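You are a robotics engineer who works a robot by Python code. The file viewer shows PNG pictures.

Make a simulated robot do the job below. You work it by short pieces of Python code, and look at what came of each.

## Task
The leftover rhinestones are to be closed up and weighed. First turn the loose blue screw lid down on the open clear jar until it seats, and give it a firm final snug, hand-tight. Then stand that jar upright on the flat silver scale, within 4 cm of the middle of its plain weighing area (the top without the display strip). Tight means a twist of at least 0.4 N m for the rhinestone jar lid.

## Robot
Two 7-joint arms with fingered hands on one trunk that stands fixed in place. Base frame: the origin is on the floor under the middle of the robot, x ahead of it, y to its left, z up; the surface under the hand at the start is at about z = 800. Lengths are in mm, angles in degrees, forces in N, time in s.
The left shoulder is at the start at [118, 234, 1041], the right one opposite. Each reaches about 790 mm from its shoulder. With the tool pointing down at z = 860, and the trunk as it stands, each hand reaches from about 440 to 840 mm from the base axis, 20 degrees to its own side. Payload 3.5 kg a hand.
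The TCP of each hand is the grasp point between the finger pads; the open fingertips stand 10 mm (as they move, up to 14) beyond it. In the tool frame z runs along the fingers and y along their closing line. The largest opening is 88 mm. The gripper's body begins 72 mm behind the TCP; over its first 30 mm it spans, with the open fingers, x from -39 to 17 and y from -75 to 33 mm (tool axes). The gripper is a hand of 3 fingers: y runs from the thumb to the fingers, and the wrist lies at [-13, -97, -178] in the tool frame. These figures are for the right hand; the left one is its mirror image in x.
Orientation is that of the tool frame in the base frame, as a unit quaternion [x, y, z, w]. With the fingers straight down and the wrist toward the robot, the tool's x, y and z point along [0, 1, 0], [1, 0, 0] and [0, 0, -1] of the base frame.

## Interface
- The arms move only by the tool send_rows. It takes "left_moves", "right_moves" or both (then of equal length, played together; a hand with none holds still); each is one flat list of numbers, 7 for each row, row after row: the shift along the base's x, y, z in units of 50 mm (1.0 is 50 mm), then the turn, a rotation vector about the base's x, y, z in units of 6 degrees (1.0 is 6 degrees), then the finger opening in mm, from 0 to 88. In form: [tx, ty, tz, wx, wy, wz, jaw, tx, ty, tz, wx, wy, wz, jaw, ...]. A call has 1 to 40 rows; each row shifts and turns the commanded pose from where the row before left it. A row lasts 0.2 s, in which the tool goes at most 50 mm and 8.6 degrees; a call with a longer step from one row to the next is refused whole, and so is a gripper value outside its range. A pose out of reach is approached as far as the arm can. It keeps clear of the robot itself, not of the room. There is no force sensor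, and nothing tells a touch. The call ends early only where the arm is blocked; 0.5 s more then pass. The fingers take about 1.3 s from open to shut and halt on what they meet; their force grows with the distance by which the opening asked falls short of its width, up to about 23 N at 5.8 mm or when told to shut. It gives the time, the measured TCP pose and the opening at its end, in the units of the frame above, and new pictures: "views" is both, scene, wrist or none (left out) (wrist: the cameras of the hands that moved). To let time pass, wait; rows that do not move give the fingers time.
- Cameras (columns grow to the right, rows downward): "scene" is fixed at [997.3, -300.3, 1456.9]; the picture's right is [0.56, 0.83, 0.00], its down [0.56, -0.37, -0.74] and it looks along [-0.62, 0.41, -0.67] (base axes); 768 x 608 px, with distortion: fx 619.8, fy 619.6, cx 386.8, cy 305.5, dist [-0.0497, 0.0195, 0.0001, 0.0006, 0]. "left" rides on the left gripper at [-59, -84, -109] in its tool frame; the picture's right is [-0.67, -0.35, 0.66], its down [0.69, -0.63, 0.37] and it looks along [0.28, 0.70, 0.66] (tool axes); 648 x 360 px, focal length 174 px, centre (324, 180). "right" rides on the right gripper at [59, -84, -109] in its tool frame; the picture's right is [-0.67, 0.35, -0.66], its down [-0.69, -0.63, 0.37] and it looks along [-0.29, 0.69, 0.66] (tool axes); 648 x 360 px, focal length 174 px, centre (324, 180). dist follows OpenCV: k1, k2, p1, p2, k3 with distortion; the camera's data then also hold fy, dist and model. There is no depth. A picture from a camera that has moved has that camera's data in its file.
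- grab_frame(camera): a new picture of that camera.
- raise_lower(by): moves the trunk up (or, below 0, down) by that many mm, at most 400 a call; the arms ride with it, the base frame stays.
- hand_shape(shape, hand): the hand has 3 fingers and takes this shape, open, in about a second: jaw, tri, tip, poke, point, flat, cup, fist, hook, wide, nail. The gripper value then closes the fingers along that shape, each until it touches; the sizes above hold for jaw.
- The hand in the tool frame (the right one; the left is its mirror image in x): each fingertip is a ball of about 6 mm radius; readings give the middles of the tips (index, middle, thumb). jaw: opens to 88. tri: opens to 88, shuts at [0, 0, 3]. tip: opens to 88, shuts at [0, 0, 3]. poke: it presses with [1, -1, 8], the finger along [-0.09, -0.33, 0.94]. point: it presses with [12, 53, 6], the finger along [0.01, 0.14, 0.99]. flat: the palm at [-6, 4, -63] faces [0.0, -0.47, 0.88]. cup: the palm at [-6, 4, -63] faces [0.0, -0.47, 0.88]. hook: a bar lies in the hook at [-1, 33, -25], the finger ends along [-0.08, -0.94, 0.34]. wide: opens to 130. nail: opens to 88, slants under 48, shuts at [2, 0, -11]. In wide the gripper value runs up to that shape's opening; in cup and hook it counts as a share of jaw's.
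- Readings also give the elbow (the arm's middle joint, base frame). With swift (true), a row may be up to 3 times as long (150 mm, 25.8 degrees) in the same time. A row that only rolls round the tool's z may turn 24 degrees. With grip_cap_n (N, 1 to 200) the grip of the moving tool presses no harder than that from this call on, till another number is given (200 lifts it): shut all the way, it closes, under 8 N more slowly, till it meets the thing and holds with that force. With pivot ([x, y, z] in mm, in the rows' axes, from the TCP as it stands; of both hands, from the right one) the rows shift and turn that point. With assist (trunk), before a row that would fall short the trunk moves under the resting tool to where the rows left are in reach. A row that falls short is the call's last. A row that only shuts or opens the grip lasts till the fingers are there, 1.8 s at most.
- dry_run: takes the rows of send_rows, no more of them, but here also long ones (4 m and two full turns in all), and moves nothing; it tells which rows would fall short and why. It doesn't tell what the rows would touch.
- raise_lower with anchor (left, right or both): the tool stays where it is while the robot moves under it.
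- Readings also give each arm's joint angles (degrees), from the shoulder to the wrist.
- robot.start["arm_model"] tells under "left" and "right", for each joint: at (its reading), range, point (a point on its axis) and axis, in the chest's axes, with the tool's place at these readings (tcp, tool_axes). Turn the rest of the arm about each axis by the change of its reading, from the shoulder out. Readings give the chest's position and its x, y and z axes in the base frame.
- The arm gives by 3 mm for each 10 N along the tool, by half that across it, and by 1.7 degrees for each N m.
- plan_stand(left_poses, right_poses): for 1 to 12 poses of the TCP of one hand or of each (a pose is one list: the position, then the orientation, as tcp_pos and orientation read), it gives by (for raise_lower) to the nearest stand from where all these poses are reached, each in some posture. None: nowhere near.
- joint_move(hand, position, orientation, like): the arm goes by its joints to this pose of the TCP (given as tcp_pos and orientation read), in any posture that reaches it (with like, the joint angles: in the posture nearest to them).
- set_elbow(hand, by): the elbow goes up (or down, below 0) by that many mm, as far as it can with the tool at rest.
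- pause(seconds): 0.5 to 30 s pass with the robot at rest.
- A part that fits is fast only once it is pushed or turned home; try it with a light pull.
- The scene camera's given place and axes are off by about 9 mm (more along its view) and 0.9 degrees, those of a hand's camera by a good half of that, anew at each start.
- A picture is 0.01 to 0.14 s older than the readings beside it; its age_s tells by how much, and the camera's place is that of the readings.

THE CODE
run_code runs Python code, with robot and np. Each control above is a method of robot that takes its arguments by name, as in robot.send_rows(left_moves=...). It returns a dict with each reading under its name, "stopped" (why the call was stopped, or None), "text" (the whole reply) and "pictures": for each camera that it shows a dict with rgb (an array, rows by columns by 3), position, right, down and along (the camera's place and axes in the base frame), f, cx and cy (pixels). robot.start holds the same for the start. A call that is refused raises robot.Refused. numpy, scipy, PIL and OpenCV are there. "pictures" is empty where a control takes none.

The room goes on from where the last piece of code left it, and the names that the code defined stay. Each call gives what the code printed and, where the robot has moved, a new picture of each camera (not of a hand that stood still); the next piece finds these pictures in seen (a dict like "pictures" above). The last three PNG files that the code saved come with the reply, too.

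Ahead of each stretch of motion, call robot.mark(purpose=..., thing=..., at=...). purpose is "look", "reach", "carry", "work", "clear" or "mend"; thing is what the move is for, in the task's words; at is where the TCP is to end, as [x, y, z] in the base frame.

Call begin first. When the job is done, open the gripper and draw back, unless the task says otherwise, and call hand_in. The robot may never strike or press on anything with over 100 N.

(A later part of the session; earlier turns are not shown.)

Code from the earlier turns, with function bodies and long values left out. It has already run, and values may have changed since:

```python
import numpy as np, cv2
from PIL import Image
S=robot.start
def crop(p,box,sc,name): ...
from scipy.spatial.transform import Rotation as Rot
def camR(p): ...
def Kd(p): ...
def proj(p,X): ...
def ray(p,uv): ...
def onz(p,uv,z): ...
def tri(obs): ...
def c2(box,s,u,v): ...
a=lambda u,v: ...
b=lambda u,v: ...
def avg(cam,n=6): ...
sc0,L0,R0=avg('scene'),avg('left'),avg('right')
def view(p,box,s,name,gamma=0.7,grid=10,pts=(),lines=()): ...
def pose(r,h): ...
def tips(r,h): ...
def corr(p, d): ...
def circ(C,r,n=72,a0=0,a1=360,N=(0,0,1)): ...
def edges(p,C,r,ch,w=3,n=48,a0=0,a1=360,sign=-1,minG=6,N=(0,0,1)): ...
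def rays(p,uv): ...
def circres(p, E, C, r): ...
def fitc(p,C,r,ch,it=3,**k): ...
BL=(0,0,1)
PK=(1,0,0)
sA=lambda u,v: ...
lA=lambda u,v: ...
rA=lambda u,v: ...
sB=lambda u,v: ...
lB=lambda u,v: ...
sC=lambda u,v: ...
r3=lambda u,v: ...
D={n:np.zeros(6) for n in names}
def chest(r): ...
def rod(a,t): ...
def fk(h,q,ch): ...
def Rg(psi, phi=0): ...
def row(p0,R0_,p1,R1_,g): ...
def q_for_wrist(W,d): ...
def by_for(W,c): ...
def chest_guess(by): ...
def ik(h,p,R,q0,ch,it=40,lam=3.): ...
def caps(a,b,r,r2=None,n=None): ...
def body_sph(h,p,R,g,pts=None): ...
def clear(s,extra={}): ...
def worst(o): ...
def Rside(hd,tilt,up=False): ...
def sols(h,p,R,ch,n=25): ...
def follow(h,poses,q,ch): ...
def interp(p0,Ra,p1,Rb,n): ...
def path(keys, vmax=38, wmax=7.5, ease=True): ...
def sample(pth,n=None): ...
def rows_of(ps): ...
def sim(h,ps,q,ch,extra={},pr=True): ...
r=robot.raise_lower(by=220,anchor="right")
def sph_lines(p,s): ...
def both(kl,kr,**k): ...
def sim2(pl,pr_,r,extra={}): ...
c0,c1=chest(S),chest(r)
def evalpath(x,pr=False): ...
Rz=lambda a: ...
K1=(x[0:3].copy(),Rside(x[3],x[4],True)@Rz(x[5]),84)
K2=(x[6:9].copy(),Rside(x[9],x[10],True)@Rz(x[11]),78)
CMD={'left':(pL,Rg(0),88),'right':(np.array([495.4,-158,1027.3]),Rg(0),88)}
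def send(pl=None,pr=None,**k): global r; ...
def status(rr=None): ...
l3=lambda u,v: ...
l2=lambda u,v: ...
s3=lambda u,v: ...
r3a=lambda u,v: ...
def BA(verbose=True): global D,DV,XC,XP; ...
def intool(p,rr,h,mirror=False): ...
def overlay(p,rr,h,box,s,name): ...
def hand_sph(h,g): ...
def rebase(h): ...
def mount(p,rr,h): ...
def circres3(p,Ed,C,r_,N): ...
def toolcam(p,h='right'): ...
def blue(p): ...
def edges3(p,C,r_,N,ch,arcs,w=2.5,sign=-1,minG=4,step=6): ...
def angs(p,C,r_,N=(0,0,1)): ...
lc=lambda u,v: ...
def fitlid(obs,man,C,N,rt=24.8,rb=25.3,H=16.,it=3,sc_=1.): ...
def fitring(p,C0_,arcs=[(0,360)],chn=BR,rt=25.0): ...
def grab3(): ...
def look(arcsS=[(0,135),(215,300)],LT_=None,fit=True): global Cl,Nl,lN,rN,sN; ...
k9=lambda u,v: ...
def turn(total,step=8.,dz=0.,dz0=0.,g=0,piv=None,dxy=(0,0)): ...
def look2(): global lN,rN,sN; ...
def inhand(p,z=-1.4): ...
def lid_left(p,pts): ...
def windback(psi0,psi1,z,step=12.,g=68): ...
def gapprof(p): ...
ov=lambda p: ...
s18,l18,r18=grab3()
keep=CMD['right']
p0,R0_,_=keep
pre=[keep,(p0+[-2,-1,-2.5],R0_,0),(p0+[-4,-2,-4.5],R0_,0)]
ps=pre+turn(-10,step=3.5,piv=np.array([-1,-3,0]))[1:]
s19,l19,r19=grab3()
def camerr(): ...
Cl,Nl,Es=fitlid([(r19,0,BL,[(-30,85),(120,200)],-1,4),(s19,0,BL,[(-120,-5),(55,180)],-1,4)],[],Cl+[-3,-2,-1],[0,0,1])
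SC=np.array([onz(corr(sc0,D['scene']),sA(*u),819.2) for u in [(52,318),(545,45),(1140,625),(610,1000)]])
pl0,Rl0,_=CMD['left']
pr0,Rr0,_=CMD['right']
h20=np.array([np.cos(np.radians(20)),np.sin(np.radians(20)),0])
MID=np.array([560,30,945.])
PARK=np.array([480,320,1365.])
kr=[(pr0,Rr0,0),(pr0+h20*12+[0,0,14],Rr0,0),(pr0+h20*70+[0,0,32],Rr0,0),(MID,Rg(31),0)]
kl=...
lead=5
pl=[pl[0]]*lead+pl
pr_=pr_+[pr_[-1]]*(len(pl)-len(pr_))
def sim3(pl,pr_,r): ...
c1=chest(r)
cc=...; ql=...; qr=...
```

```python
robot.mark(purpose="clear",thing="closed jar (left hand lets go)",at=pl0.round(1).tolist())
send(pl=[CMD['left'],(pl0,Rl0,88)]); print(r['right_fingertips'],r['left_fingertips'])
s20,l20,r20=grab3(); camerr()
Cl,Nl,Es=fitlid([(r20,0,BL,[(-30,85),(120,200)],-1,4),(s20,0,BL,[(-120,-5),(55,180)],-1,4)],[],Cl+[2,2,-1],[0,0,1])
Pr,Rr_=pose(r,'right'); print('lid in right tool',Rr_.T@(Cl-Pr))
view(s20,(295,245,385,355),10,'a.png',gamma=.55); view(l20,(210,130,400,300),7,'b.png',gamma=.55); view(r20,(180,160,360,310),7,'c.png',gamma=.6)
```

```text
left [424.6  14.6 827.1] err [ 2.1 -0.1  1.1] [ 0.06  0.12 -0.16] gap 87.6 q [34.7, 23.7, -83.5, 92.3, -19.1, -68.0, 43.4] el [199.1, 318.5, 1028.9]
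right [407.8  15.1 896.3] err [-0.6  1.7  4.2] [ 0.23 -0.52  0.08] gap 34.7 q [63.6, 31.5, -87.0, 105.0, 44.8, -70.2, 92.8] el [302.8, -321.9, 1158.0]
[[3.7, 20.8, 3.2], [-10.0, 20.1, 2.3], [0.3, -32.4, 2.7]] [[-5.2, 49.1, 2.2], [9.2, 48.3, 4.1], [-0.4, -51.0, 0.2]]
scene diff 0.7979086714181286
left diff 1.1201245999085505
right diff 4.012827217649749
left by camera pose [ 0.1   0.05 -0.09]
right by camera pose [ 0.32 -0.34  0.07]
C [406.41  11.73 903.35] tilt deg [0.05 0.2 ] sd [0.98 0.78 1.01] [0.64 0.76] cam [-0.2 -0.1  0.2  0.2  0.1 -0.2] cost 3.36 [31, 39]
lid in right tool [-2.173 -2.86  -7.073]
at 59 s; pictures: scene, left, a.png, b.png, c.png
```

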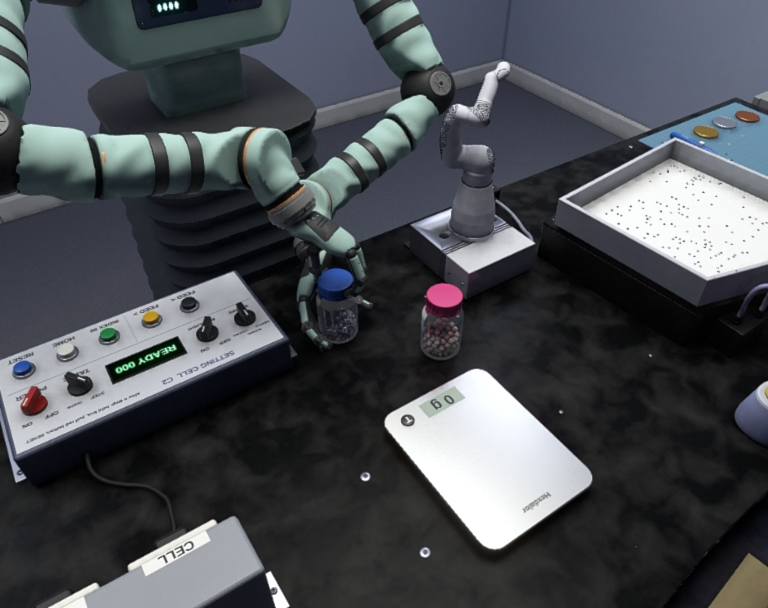

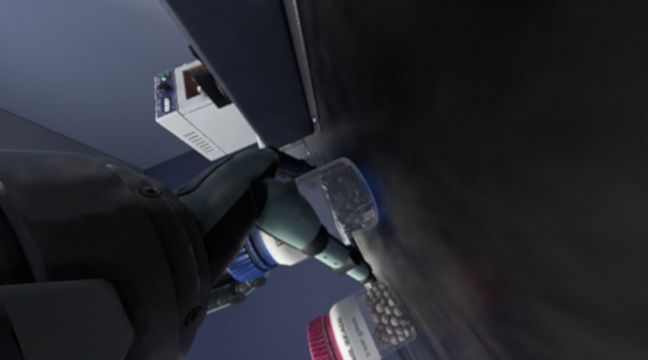

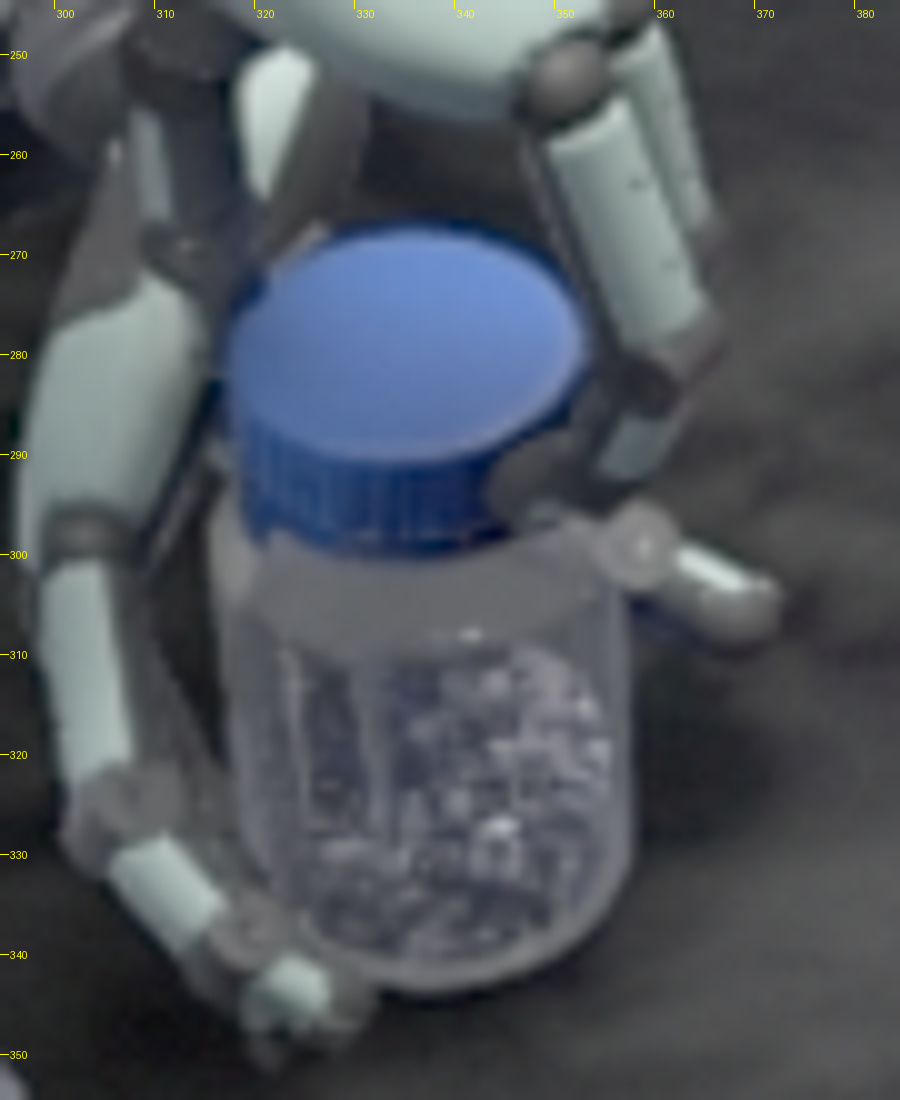

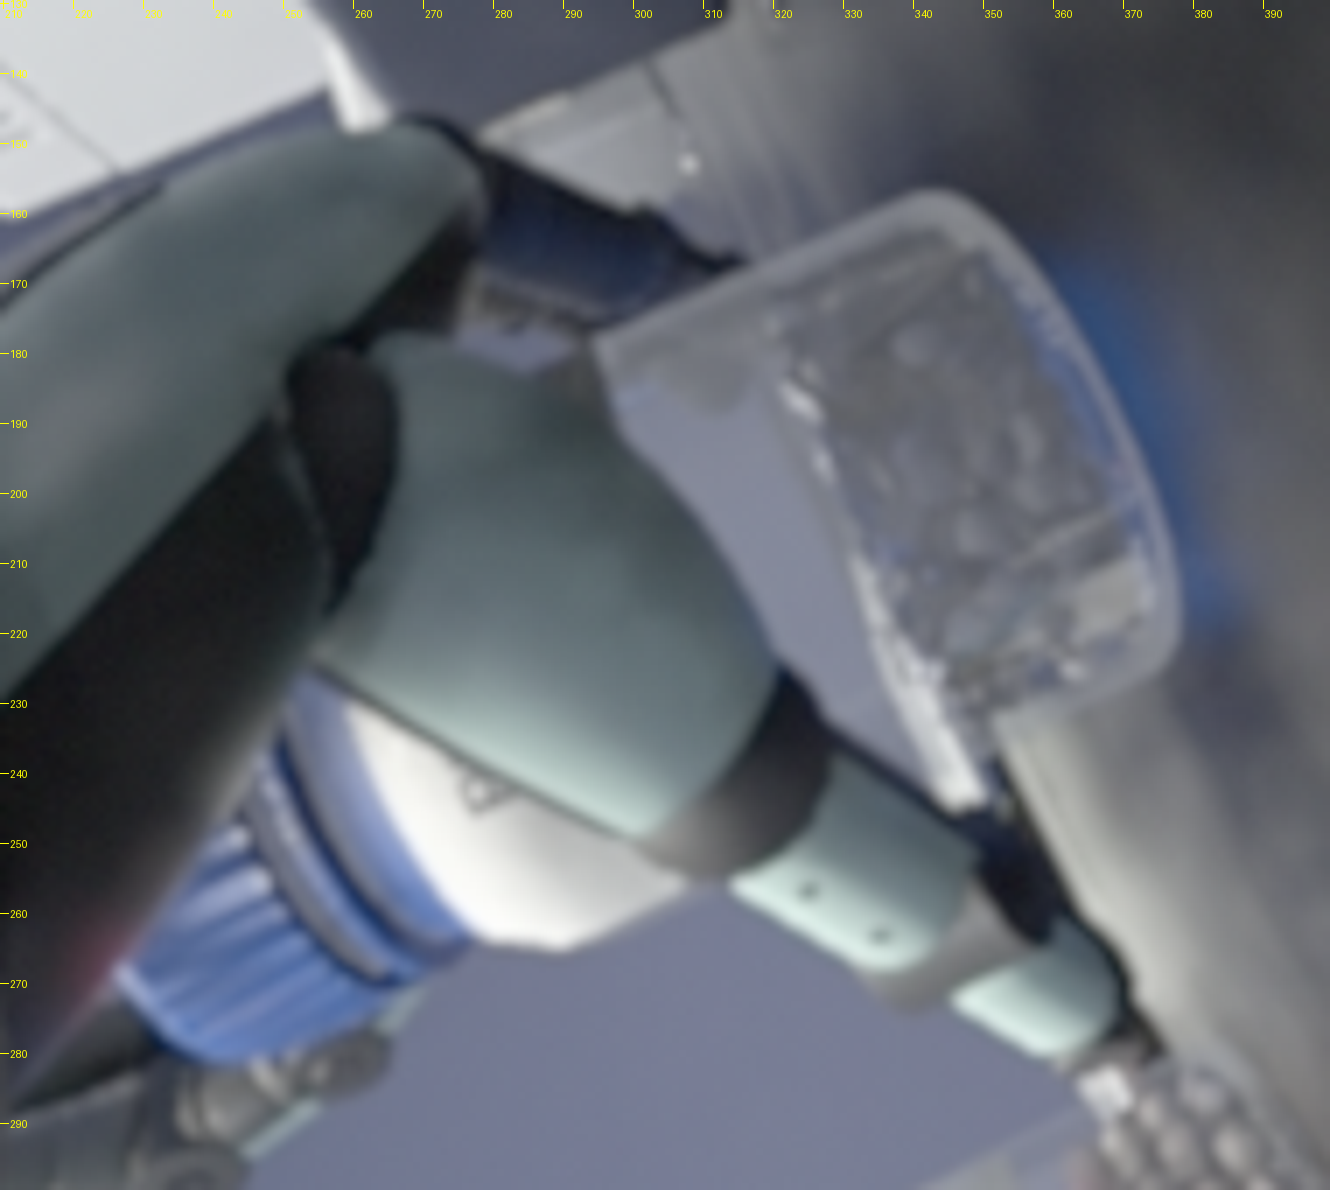

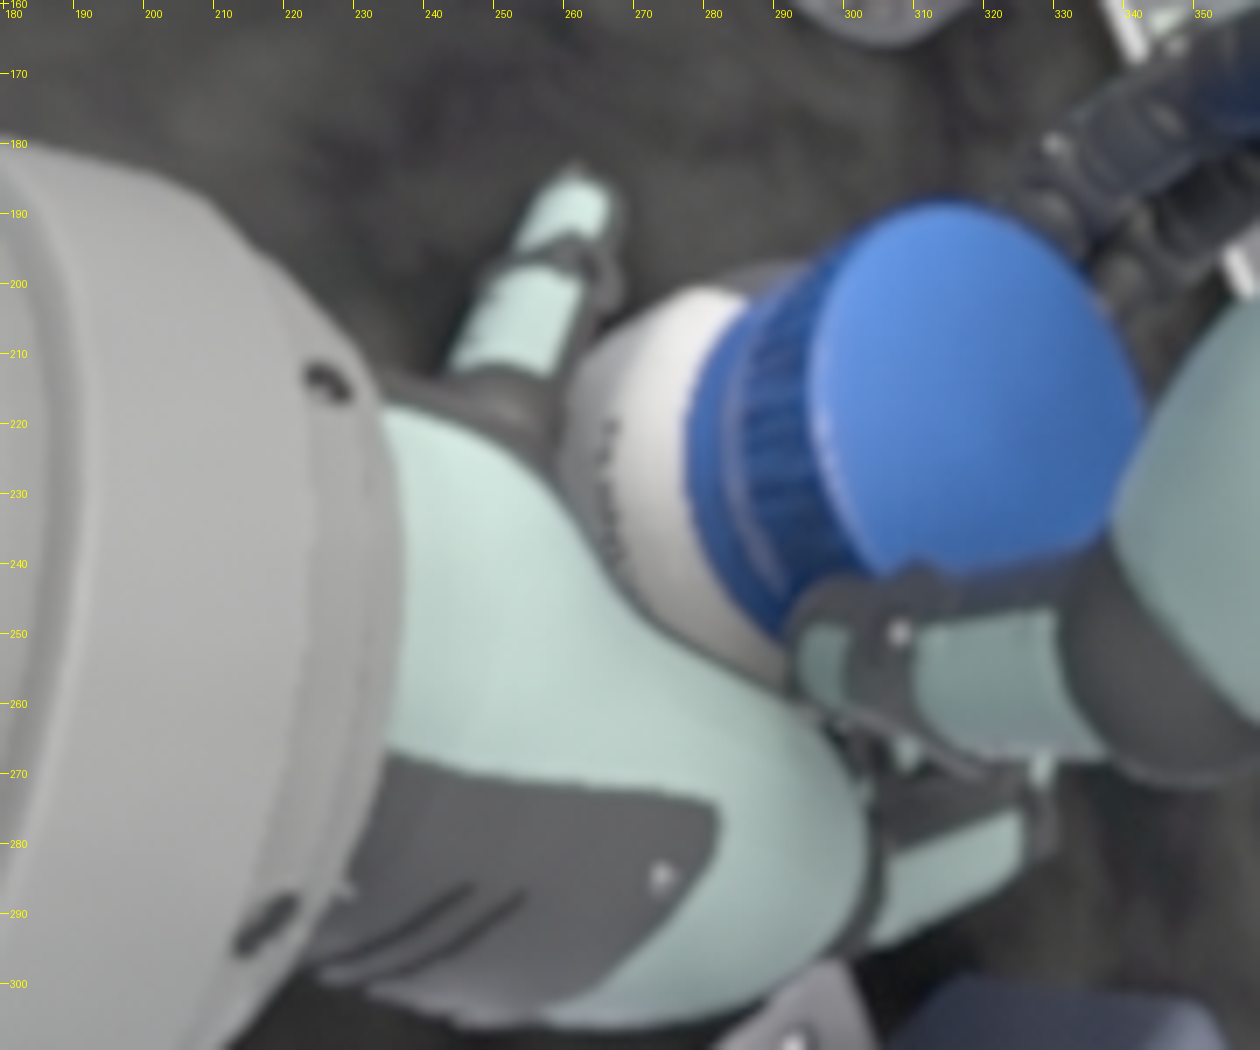

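```python
MID=np.array([572,15,950.])
kr=[(pr0,Rr0,0),(pr0+h20*10+[0,0,15],Rr0,0),(pr0+h20*62+[0,0,36],Rr0,0),(MID,Rg(38),0)]
pr_=sample(path(kr,vmax=25))
kl=[(pl0,Rl0,88),(pl0+[-22,8,22],Rl0,88),(np.array([385,95,930.]),Rside(24,34,True),88),(K2[0]+[-5,0,0],K2[1],88),(K1[0],K1[1],88),(PARK,Rg(0),88)]
pl=sample(path(kl,vmax=42,wmax=8))
lead=4; pl=[pl[0]]*lead+pl; pr_=pr_+[pr_[-1]]*(len(pl)-len(pr_))
ql,qr=sim3(pl[:15],pr_[:15],r)
d=robot.dry_run(left_moves=rows_of(pl),right_moves=rows_of(pr_))['text']; print(d)
if d.startswith('every'):
    robot.mark(purpose="carry",thing="closed jar to the scale (left hand draws back)",at=MID.tolist())
    send(pl,pr_); print(r['right_fingertips'])
```

```text
[423.  15. 826.] [ 35.  23. -84.  92. -19. -68.  44.] True [ 197.  316. 1031.] ('table', 15) | [408.  13. 892.] True ('ctrl', 64) arms 10 jar 10
[423.  15. 826.] [ 35.  23. -84.  92. -19. -68.  44.] True [ 197.  316. 1031.] ('table', 15) | [415.  16. 904.] True ('ctrl', 67) arms 22 jar 10
[423.  15. 826.] [ 35.  23. -84.  92. -19. -68.  44.] True [ 197.  316. 1031.] ('table', 15) | [433.  24. 917.] True ('pink', 71) arms 46 jar 12
[423.  15. 826.] [ 35.  23. -84.  92. -19. -68.  44.] True [ 197.  316. 1031.] ('table', 15) | [454.  33. 924.] True ('pink', 51) arms 69 jar 22
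[423.  15. 826.] [ 35.  23. -84.  92. -19. -68.  44.] True [ 197.  316. 1031.] ('table', 15) | [477.  35. 931.] True ('pink', 38) arms 89 jar 35
[406.  19. 840.] [ 33.  25. -83.  98. -18. -71.  42.] True [ 189.  328. 1030.] ('table', 29) | [501.  34. 938.] True ('pink', 32) arms 96 jar 54
[393.  41. 872.] [ 32.  31. -81. 109. -12. -76.  39.] True [ 183.  356. 1038.] ('ctrl', 55) | [524.  31. 943.] True ('pink', 34) arms 91 jar 74
[387.  71. 900.] [ 31.  37. -78. 118.  -7. -79.  37.] True [ 178.  386. 1052.] ('model', 78) | [547.  25. 947.] True ('scale', 30) arms 105 jar 98
[385.  96. 932.] [ 31.  43. -74. 126.   0. -82.  36.] True [ 176.  411. 1069.] ('model', 77) | [564.  19. 949.] True ('scale', 23) arms 107 jar 121
[390. 108. 966.] [ 34.  49. -68. 133.  15. -80.  35.] True [ 185.  432. 1098.] ('model', 57) | [572.  15. 950.] True ('scale', 21) arms 85 jar 133
[ 400.  117. 1002.] [ 39.  54. -61. 136.  31. -77.  35.] True [ 198.  449. 1134.] ('model', 48) | [572.  15. 950.] True ('scale', 21) arms 61 jar 139
[ 410.  125. 1038.] [ 45.  60. -56. 136.  47. -72.  34.] True [ 208.  465. 1176.] ('model', 52) | [572.  15. 950.] True ('scale', 21) arms 53 jar 154
[ 418.  134. 1076.] [ 51.  64. -52. 135.  62. -72.  36.] True [ 215.  472. 1211.] ('model', 51) | [572.  15. 950.] True ('scale', 21) arms 61 jar 176
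[ 424.  142. 1116.] [ 59.  66. -50. 134.  74. -79.  44.] True [ 226.  469. 1242.] ('model', 58) | [572.  15. 950.] True ('scale', 21) arms 81 jar 204
[ 429.  150. 1156.] [ 66.  68. -49. 132.  86. -86.  51.] True [ 234.  466. 1274.] ('model', 82) | [572.  15. 950.] True ('scale', 21) arms 111 jar 235
every row is in reach
left fingertips at the last pose, as now bent (base frame): [[530.0, 314.0, 1363.0], [530.0, 328.0, 1361.0], [430.0, 319.0, 1364.0]]
right fingertips at the last pose, as now bent (base frame): [[587.0, 33.0, 947.0], [595.0, 21.0, 947.0], [547.0, -3.0, 948.0]]
left [ 480.1  320.2 1367.9] err [0.1 0.2 2.9] [-0.08  0.08 -0.  ] gap 87.5 q [96.8, 83.3, -53.7, 95.6, 125.6, -110.5, 72.2] el [182.8, 476.4, 1399.4]
right [574.1  16.3 949.4] err [ 2.1  1.3 -0.6] [-0.05 -0.1   0.05] gap 34.7 q [76.3, 25.7, -83.1, 68.2, 76.1, -46.3, 43.0] el [331.6, -270.2, 1212.2]
[[3.5, 22.6, 3.1], [-10.0, 20.1, 2.3], [-0.1, -32.1, 3.0]]
at 65 s; pictures: scene, right, left
```

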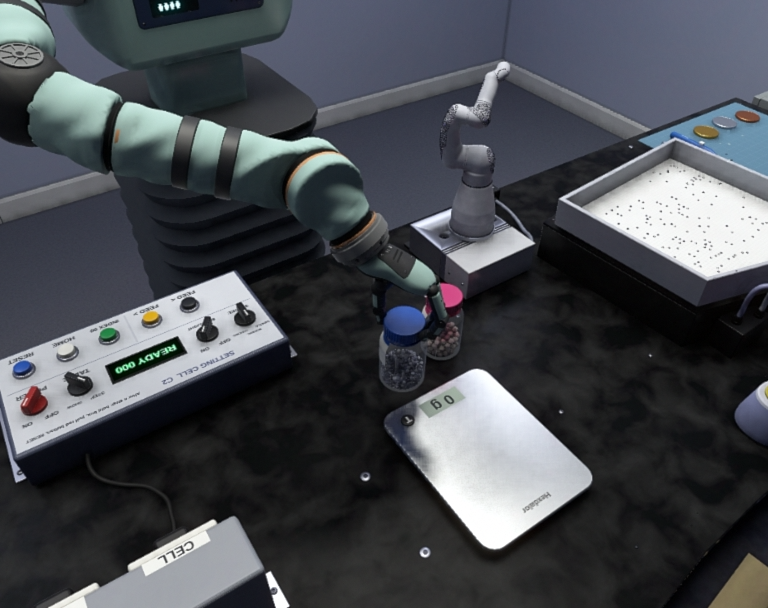

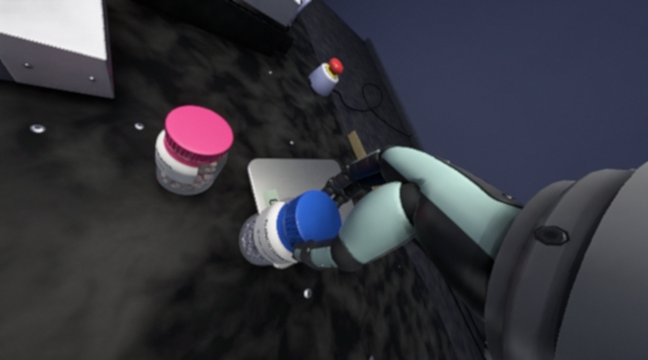

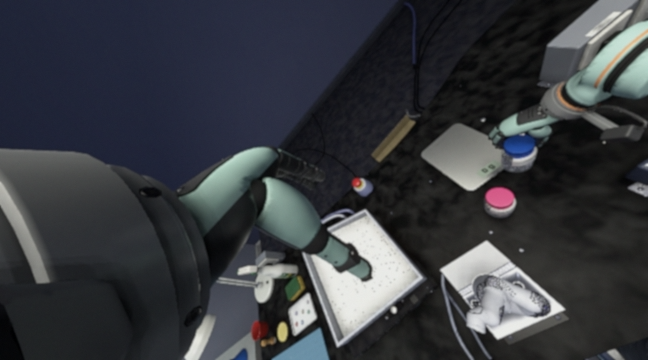

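```python
robot.mark(purpose="carry",thing="closed jar to the scale",at=MID.tolist())
r=robot.raise_lower(by=-220,anchor="right"); print(r['text'])
s21,l21,r21=grab3()
Pr,Rr_=pose(r,'right')
Cl,Nl,Es=fitlid([(r21,0,BL,[(-25,90),(125,205)],-1,4),(s21,0,BL,[(-125,-10),(60,180)],-1,4)],[],Pr+Rr_@[-2,-3,-6],[0,0,1])
print('lid in right tool',Rr_.T@(Cl-Pr))
ov=lambda p,N=Nl:[proj(p,circ(Cl,24.8,N=N)),proj(p,circ(Cl-N*102.5,26,N=N)),proj(p,circ(Cl-N*98,29,N=N)),proj(p,circ(Cl-N*37,29,N=N))]
view(s21,(360,290,460,400),9,'a.png',lines=ov(s21,np.array([0,0,1.])),gamma=.55); view(r21,(220,170,360,285),8,'b.png',lines=ov(r21,np.array([0,0,1.])),gamma=.6)
```

```text
time: 68.7
left_tcp_pos: [480.8, 320.4, 1146.0]
left_orientation: [0.708, 0.707, -0.001, 0.0]
left_finger_gap: 87.5
left_shape: jaw
left_fingertips: [[-5.6, 48.9, 3.3], [8.8, 50.8, 3.6], [-0.9, -49.6, 0.5]]
left_joint angles: [112.4, 96.3, -47.5, 107.4, 137.8, -120.1, 82.2]
left_elbow: [216.1, 497.4, 1156.0]
right_tcp_pos: [572.4, 15.8, 950.4]
right_orientation: [0.438, 0.899, 0.0, 0.002]
right_finger_gap: 34.6
right_shape: jaw
right_fingertips: [[3.5, 22.6, 3.1], [-10.0, 20.1, 2.3], [-0.1, -32.1, 3.0]]
right_joint angles: [112.0, 47.8, -74.0, 98.4, 99.1, -74.5, 63.5]
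right_elbow: [399.9, -327.0, 1113.4]
trunk travel left (down, up): [-125.0, 330.0]
chest position: [59.6, 0.6, 1038.3]
chest axes: [[0.9582, -0.0003, -0.2862], [0.0, 1.0, -0.001], [0.2862, 0.0009, 0.9582]]
scene diff 0.8001944558662281
left diff 2.7115526406035664
right diff 2.878455075445816
C [570.56  12.2  956.57] tilt deg [1.22 2.03] sd [0.44 0.93 1.03] [0.59 0.69] cam [ 0.2  0.5  0.  -0.2 -0.5 -0. ] cost 9.28 [32, 39]
lid in right tool [-1.722 -3.663 -6.17 ]
at 69 s; pictures: scene, left, a.png, b.png
```

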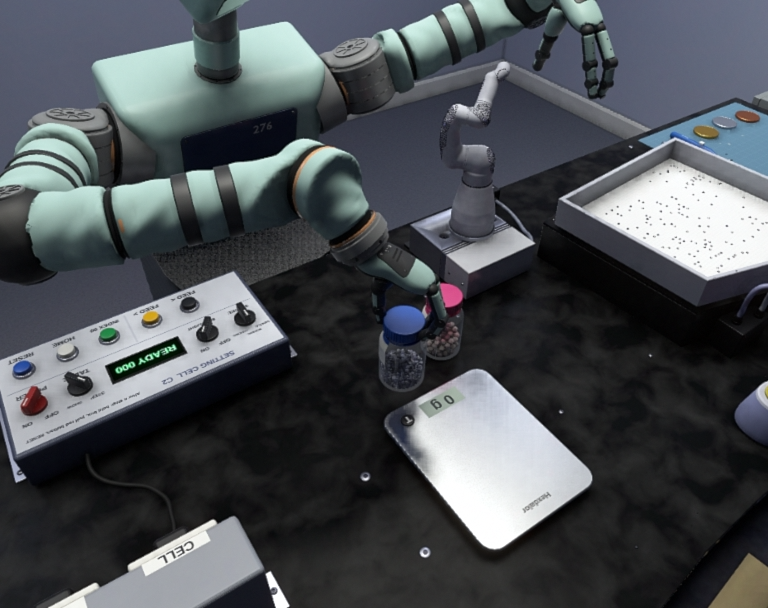

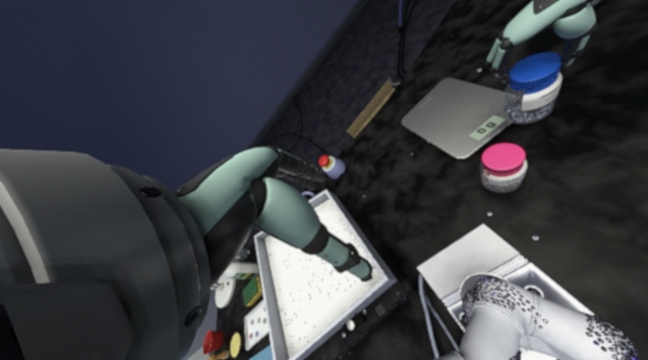

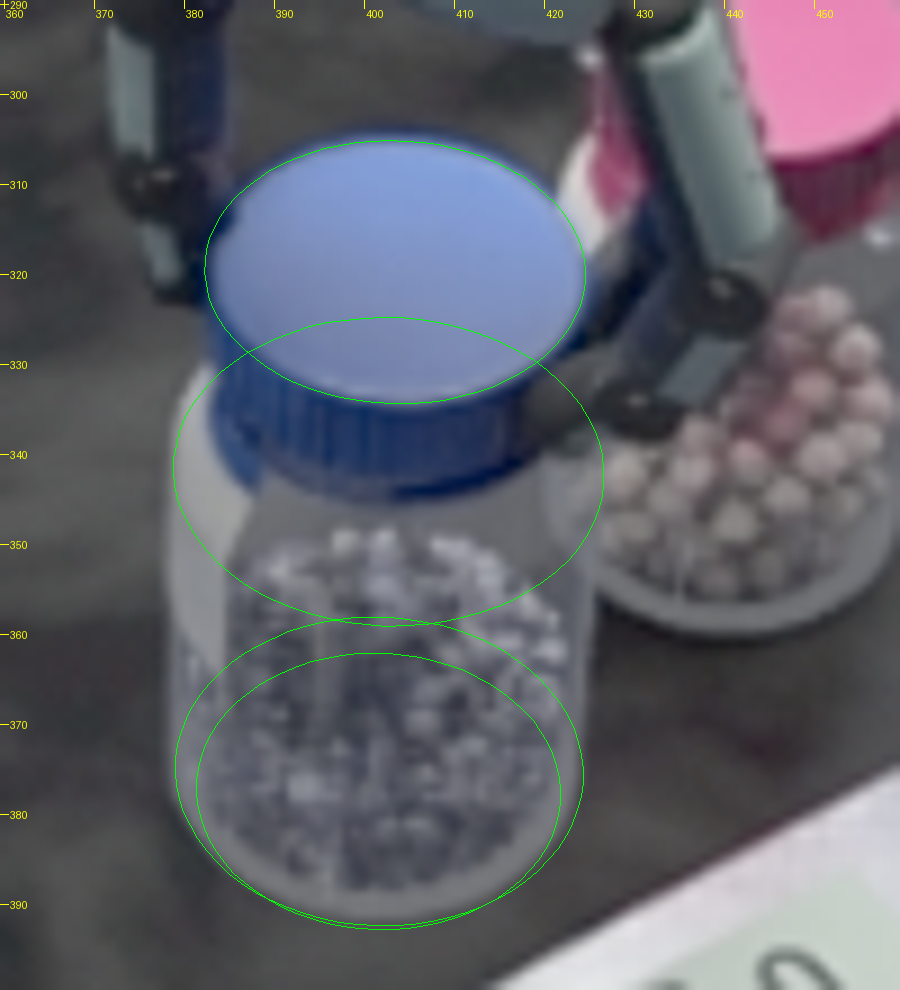

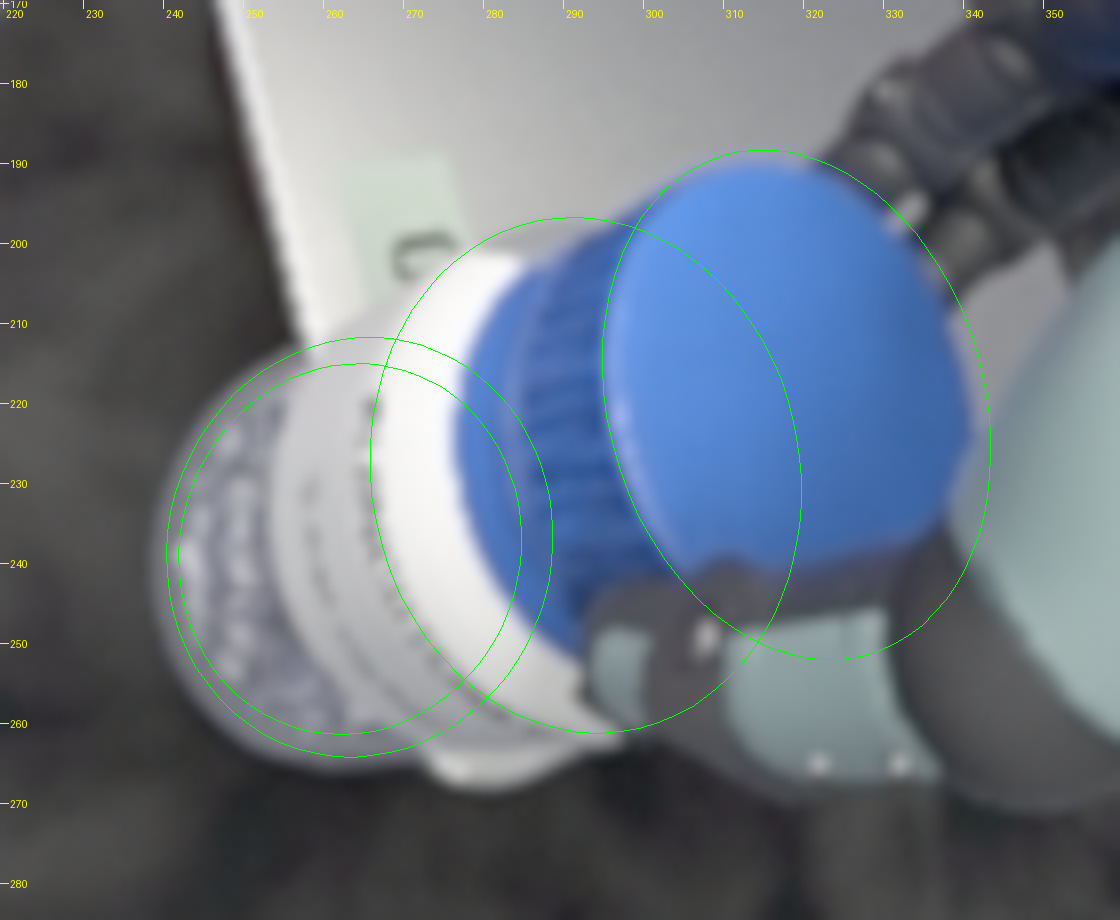

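```python
CMD['left']=(pose(r,'left')[0],Rg(0),88); CMD['right']=(pose(r,'right')[0],Rg(38),0)
Rf=Rg(28); TG=np.array([714,50,0.])-Rf@np.array([-1.7,-3.3,0]); TG[2]=915.3; print(TG)
a_=sample(path([CMD['right'],(np.array([660,40,948.]),Rg(32),0),(TG+[-3,-1,22],Rf,0),(TG+[0,0,9],Rf,0)],vmax=27))
ps=a_+[(TG+[0,0,5],Rf,0),(TG+[0,0,2],Rf,0),(TG,Rf,0)]
print(np.array([p[0] for p in ps]).round())
d=robot.dry_run(right_moves=rows_of(ps))['text']; print(d)
if d.startswith('every'):
    robot.mark(purpose="carry",thing="closed jar onto the scale",at=TG.round(1).tolist())
    send(pr=ps); print(r['right_fingertips'])
    s22,l22,r22=grab3()
    view(s22,(380,320,600,560),5,'a.png',gamma=1.0,grid=20); view(r22,(150,130,380,320),5,'b.png',gamma=.8,grid=20); view(l22,(390,60,540,170),8,'c.png',gamma=.8)
```

```text
[716.116  53.05  915.3  ]
[[572.  16. 950.]
 [585.  20. 950.]
 [608.  26. 950.]
 [632.  33. 949.]
 [655.  39. 948.]
 [678.  44. 947.]
 [702.  49. 943.]
 [715.  53. 933.]
 [716.  53. 924.]
 [716.  53. 920.]
 [716.  53. 917.]
 [716.  53. 915.]]
every row is in reach
right fingertips at the last pose, as now bent (base frame): [[734.0, 67.0, 911.0], [739.0, 54.0, 911.0], [688.0, 38.0, 911.0]]
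left [ 481.4  320.  1146.4] err [ 0.6 -0.4  0.4] [-0.08  0.08  0.  ] gap 87.5 q [112.3, 96.3, -47.5, 107.5, 137.7, -120.0, 82.3] el [216.1, 497.4, 1156.0]
right [717.   52.8 914.7] err [ 0.9 -0.3 -0.6] [-0.02 -0.26 -0.01] gap 34.6 q [110.7, 21.8, -72.4, 45.7, 97.8, -69.6, 41.8] el [418.8, -193.3, 1074.3]
[[4.2, 20.9, 2.9], [-10.0, 20.1, 2.3], [-0.8, -32.4, 1.9]]
scene diff 0.8015486510873538
left diff 1.4101980452674898
right diff 3.614886259716507
at 71 s; pictures: scene, right, a.png, b.png, c.png
```

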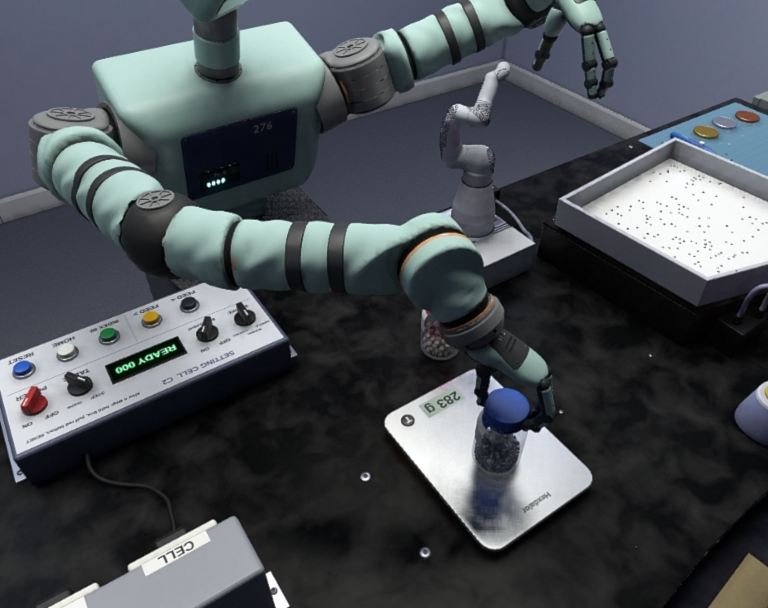

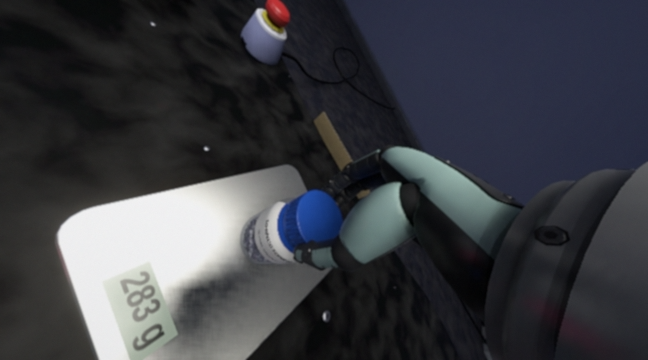

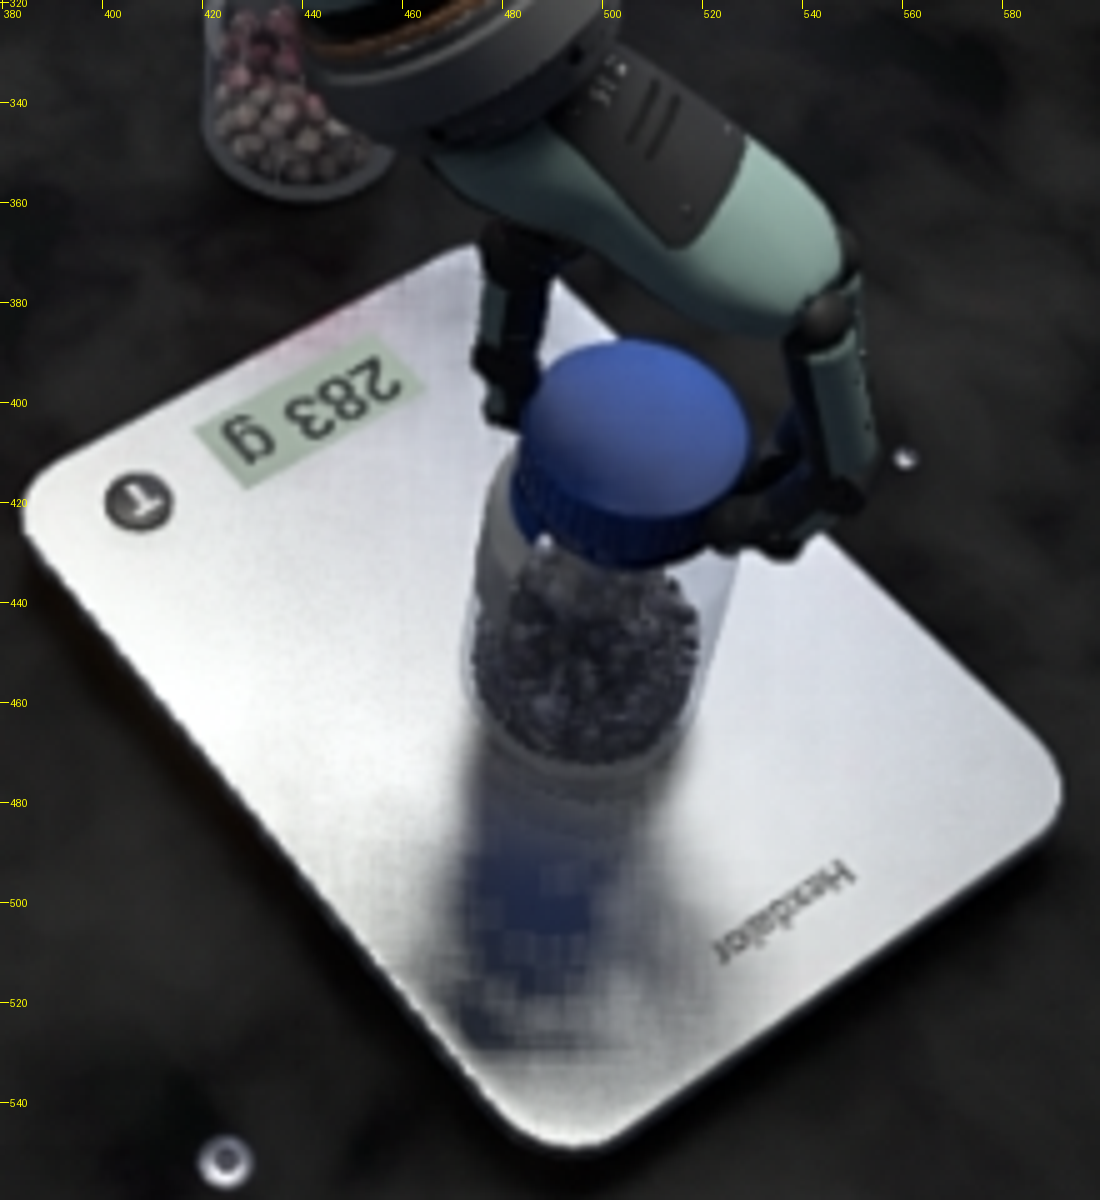

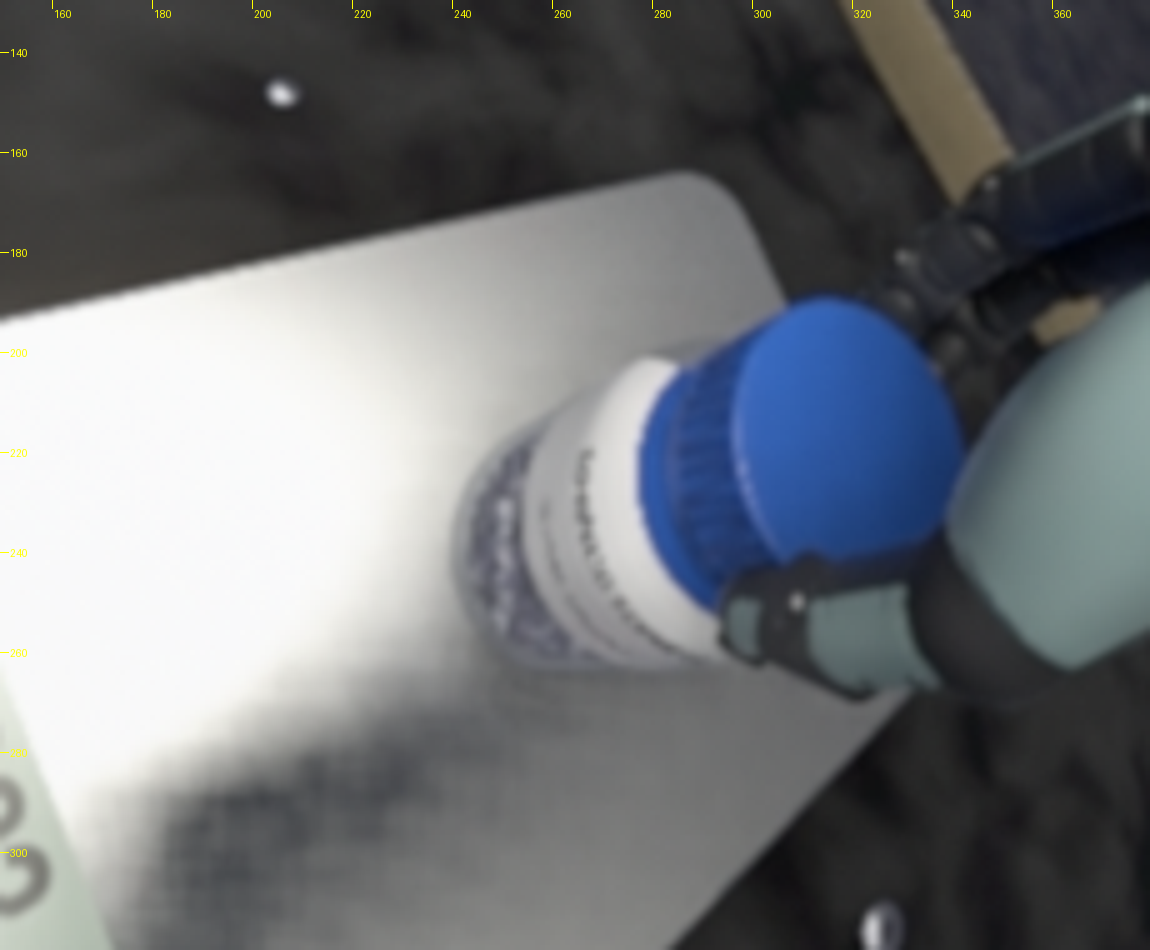

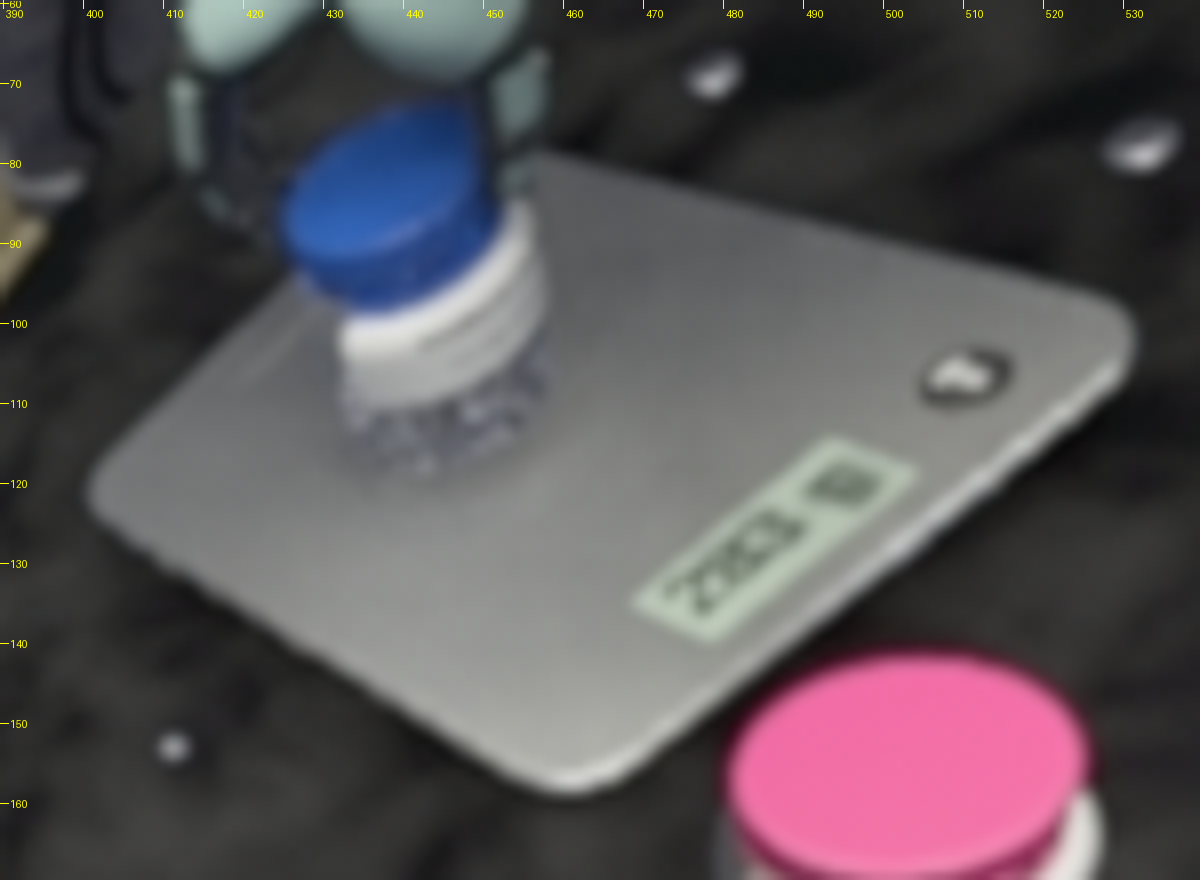

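```python
END=np.array([615,-55,1030.])
ps=[CMD['right'],(TG,Rf,76)]+sample(path([(TG,Rf,76),(TG+[-1,-1,35],Rf,78),(END,Rg(20),88)],vmax=32))[1:]
print(np.array([p[0] for p in ps]).round())
d=robot.dry_run(right_moves=rows_of(ps))['text']; print(d)
if d.startswith('every'):
    robot.mark(purpose="clear",thing="closed jar on the scale",at=END.tolist())
    send(pr=ps)
    s23,l23,r23=grab3()
    Cl,Nl,Es=fitlid([(s23,0,BL,[(0,360)],-1,4),(r23,0,BL,[(0,360)],-1,4),(l23,0,BL,[(0,360)],-1,3)],[],[715,50,922],[0,0,1])
    fitc(s23,[514.7,120.2,901.7],24.8,PK); fitc(corr(sc0,D['scene']),[514.7,120.2,901.7],24.8,PK)
    view(s23,(380,270,600,560),4,'a.png',gamma=.9,grid=20)
    a_,b_=np.asarray(sc0['rgb'],float),np.asarray(s23['rgb'],float); Image.fromarray(np.clip(np.abs(a_-b_*np.median(a_[450:,550:])/np.median(b_[450:,550:]))*3,0,255).astype(np.uint8)).save('b.png')
```

```text
[[ 716.   53.  915.]
 [ 716.   53.  915.]
 [ 716.   53.  933.]
 [ 713.   49.  965.]
 [ 699.   35.  990.]
 [ 681.   16. 1008.]
 [ 661.   -6. 1020.]
 [ 639.  -29. 1027.]
 [ 623.  -47. 1029.]
 [ 615.  -55. 1030.]]
every row is in reach
right fingertips at the last pose, as now bent (base frame): [[634.0, -44.0, 1026.0], [638.0, -58.0, 1026.0], [586.0, -67.0, 1026.0]]
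left [ 480.6  319.7 1145.7] err [-0.2 -0.7 -0.3] [-0.08  0.08  0.  ] gap 87.5 q [112.1, 96.3, -47.5, 107.4, 137.6, -119.9, 82.1] el [216.1, 497.4, 1156.0]
right [ 615.5  -55.1 1028.6] err [ 0.5 -0.1 -1.4] [ 0.09 -0.07  0.2 ] gap 82.8 q [118.7, 53.8, -72.9, 90.3, 108.0, -86.7, 71.8] el [378.4, -342.7, 1152.5]
scene diff 0.8000031409904971
left diff 2.643775720164609
right diff 5.941137974394147
C [713.12  53.17 918.21] tilt deg [-3.55  0.26] sd [0.89 0.73 0.98] [0.81 0.77] cam [ 0.7 -0.4  0.1 -0.5  0.5  0.1 -0.1 -0.1 -0.2] cost 18.47 [58, 60, 60]
[514.48  120.255 901.7  ] 24.51 48 rms 0.09
[514.677 120.274 901.7  ] 24.41 48 rms 0.11
at 75 s; pictures: scene, right, a.png, b.png
```

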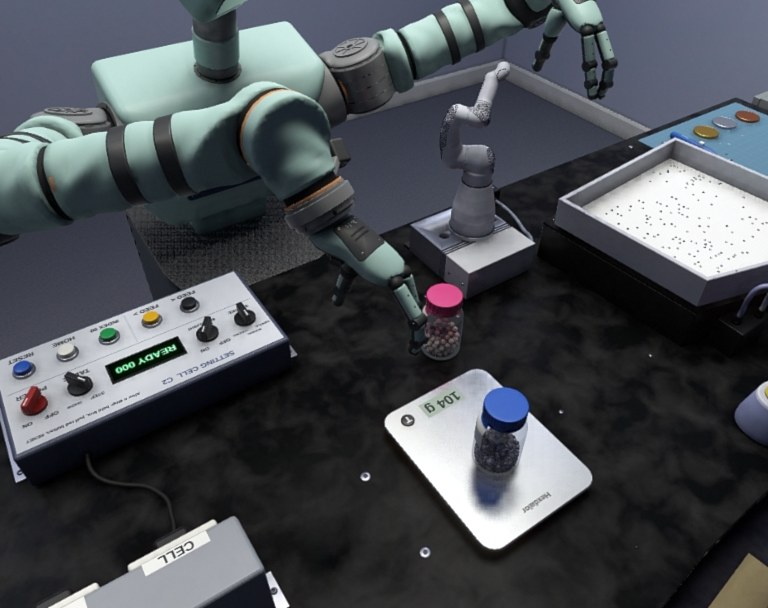

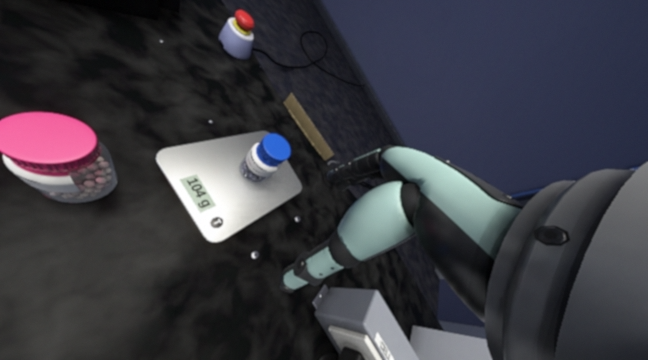

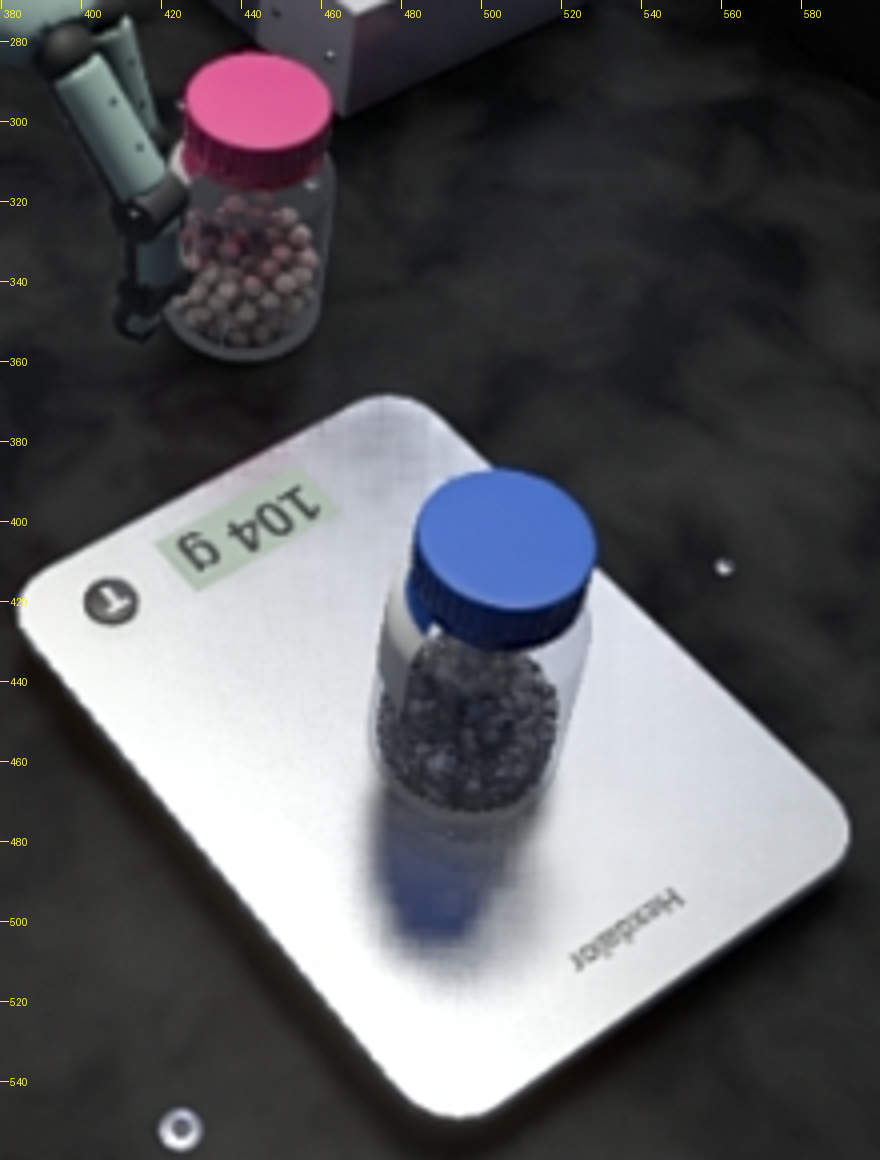

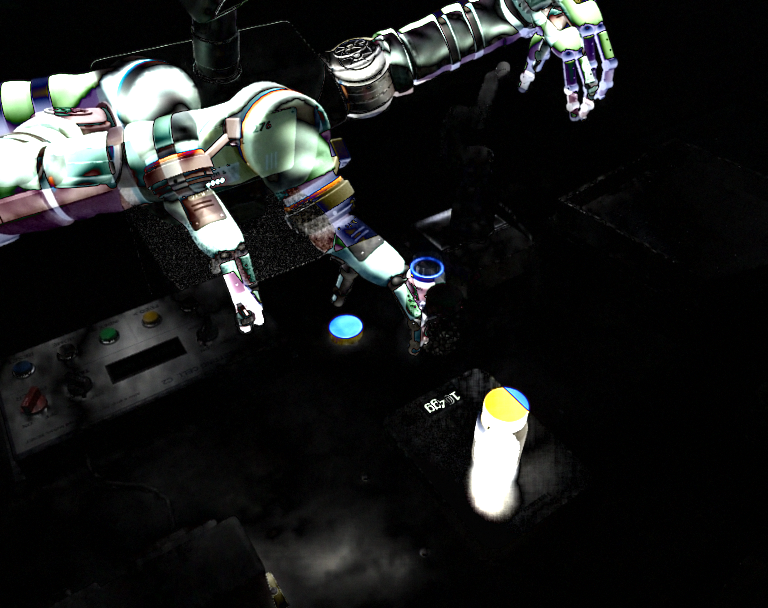

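Request:
hand_in()

```text
Handed in.
```

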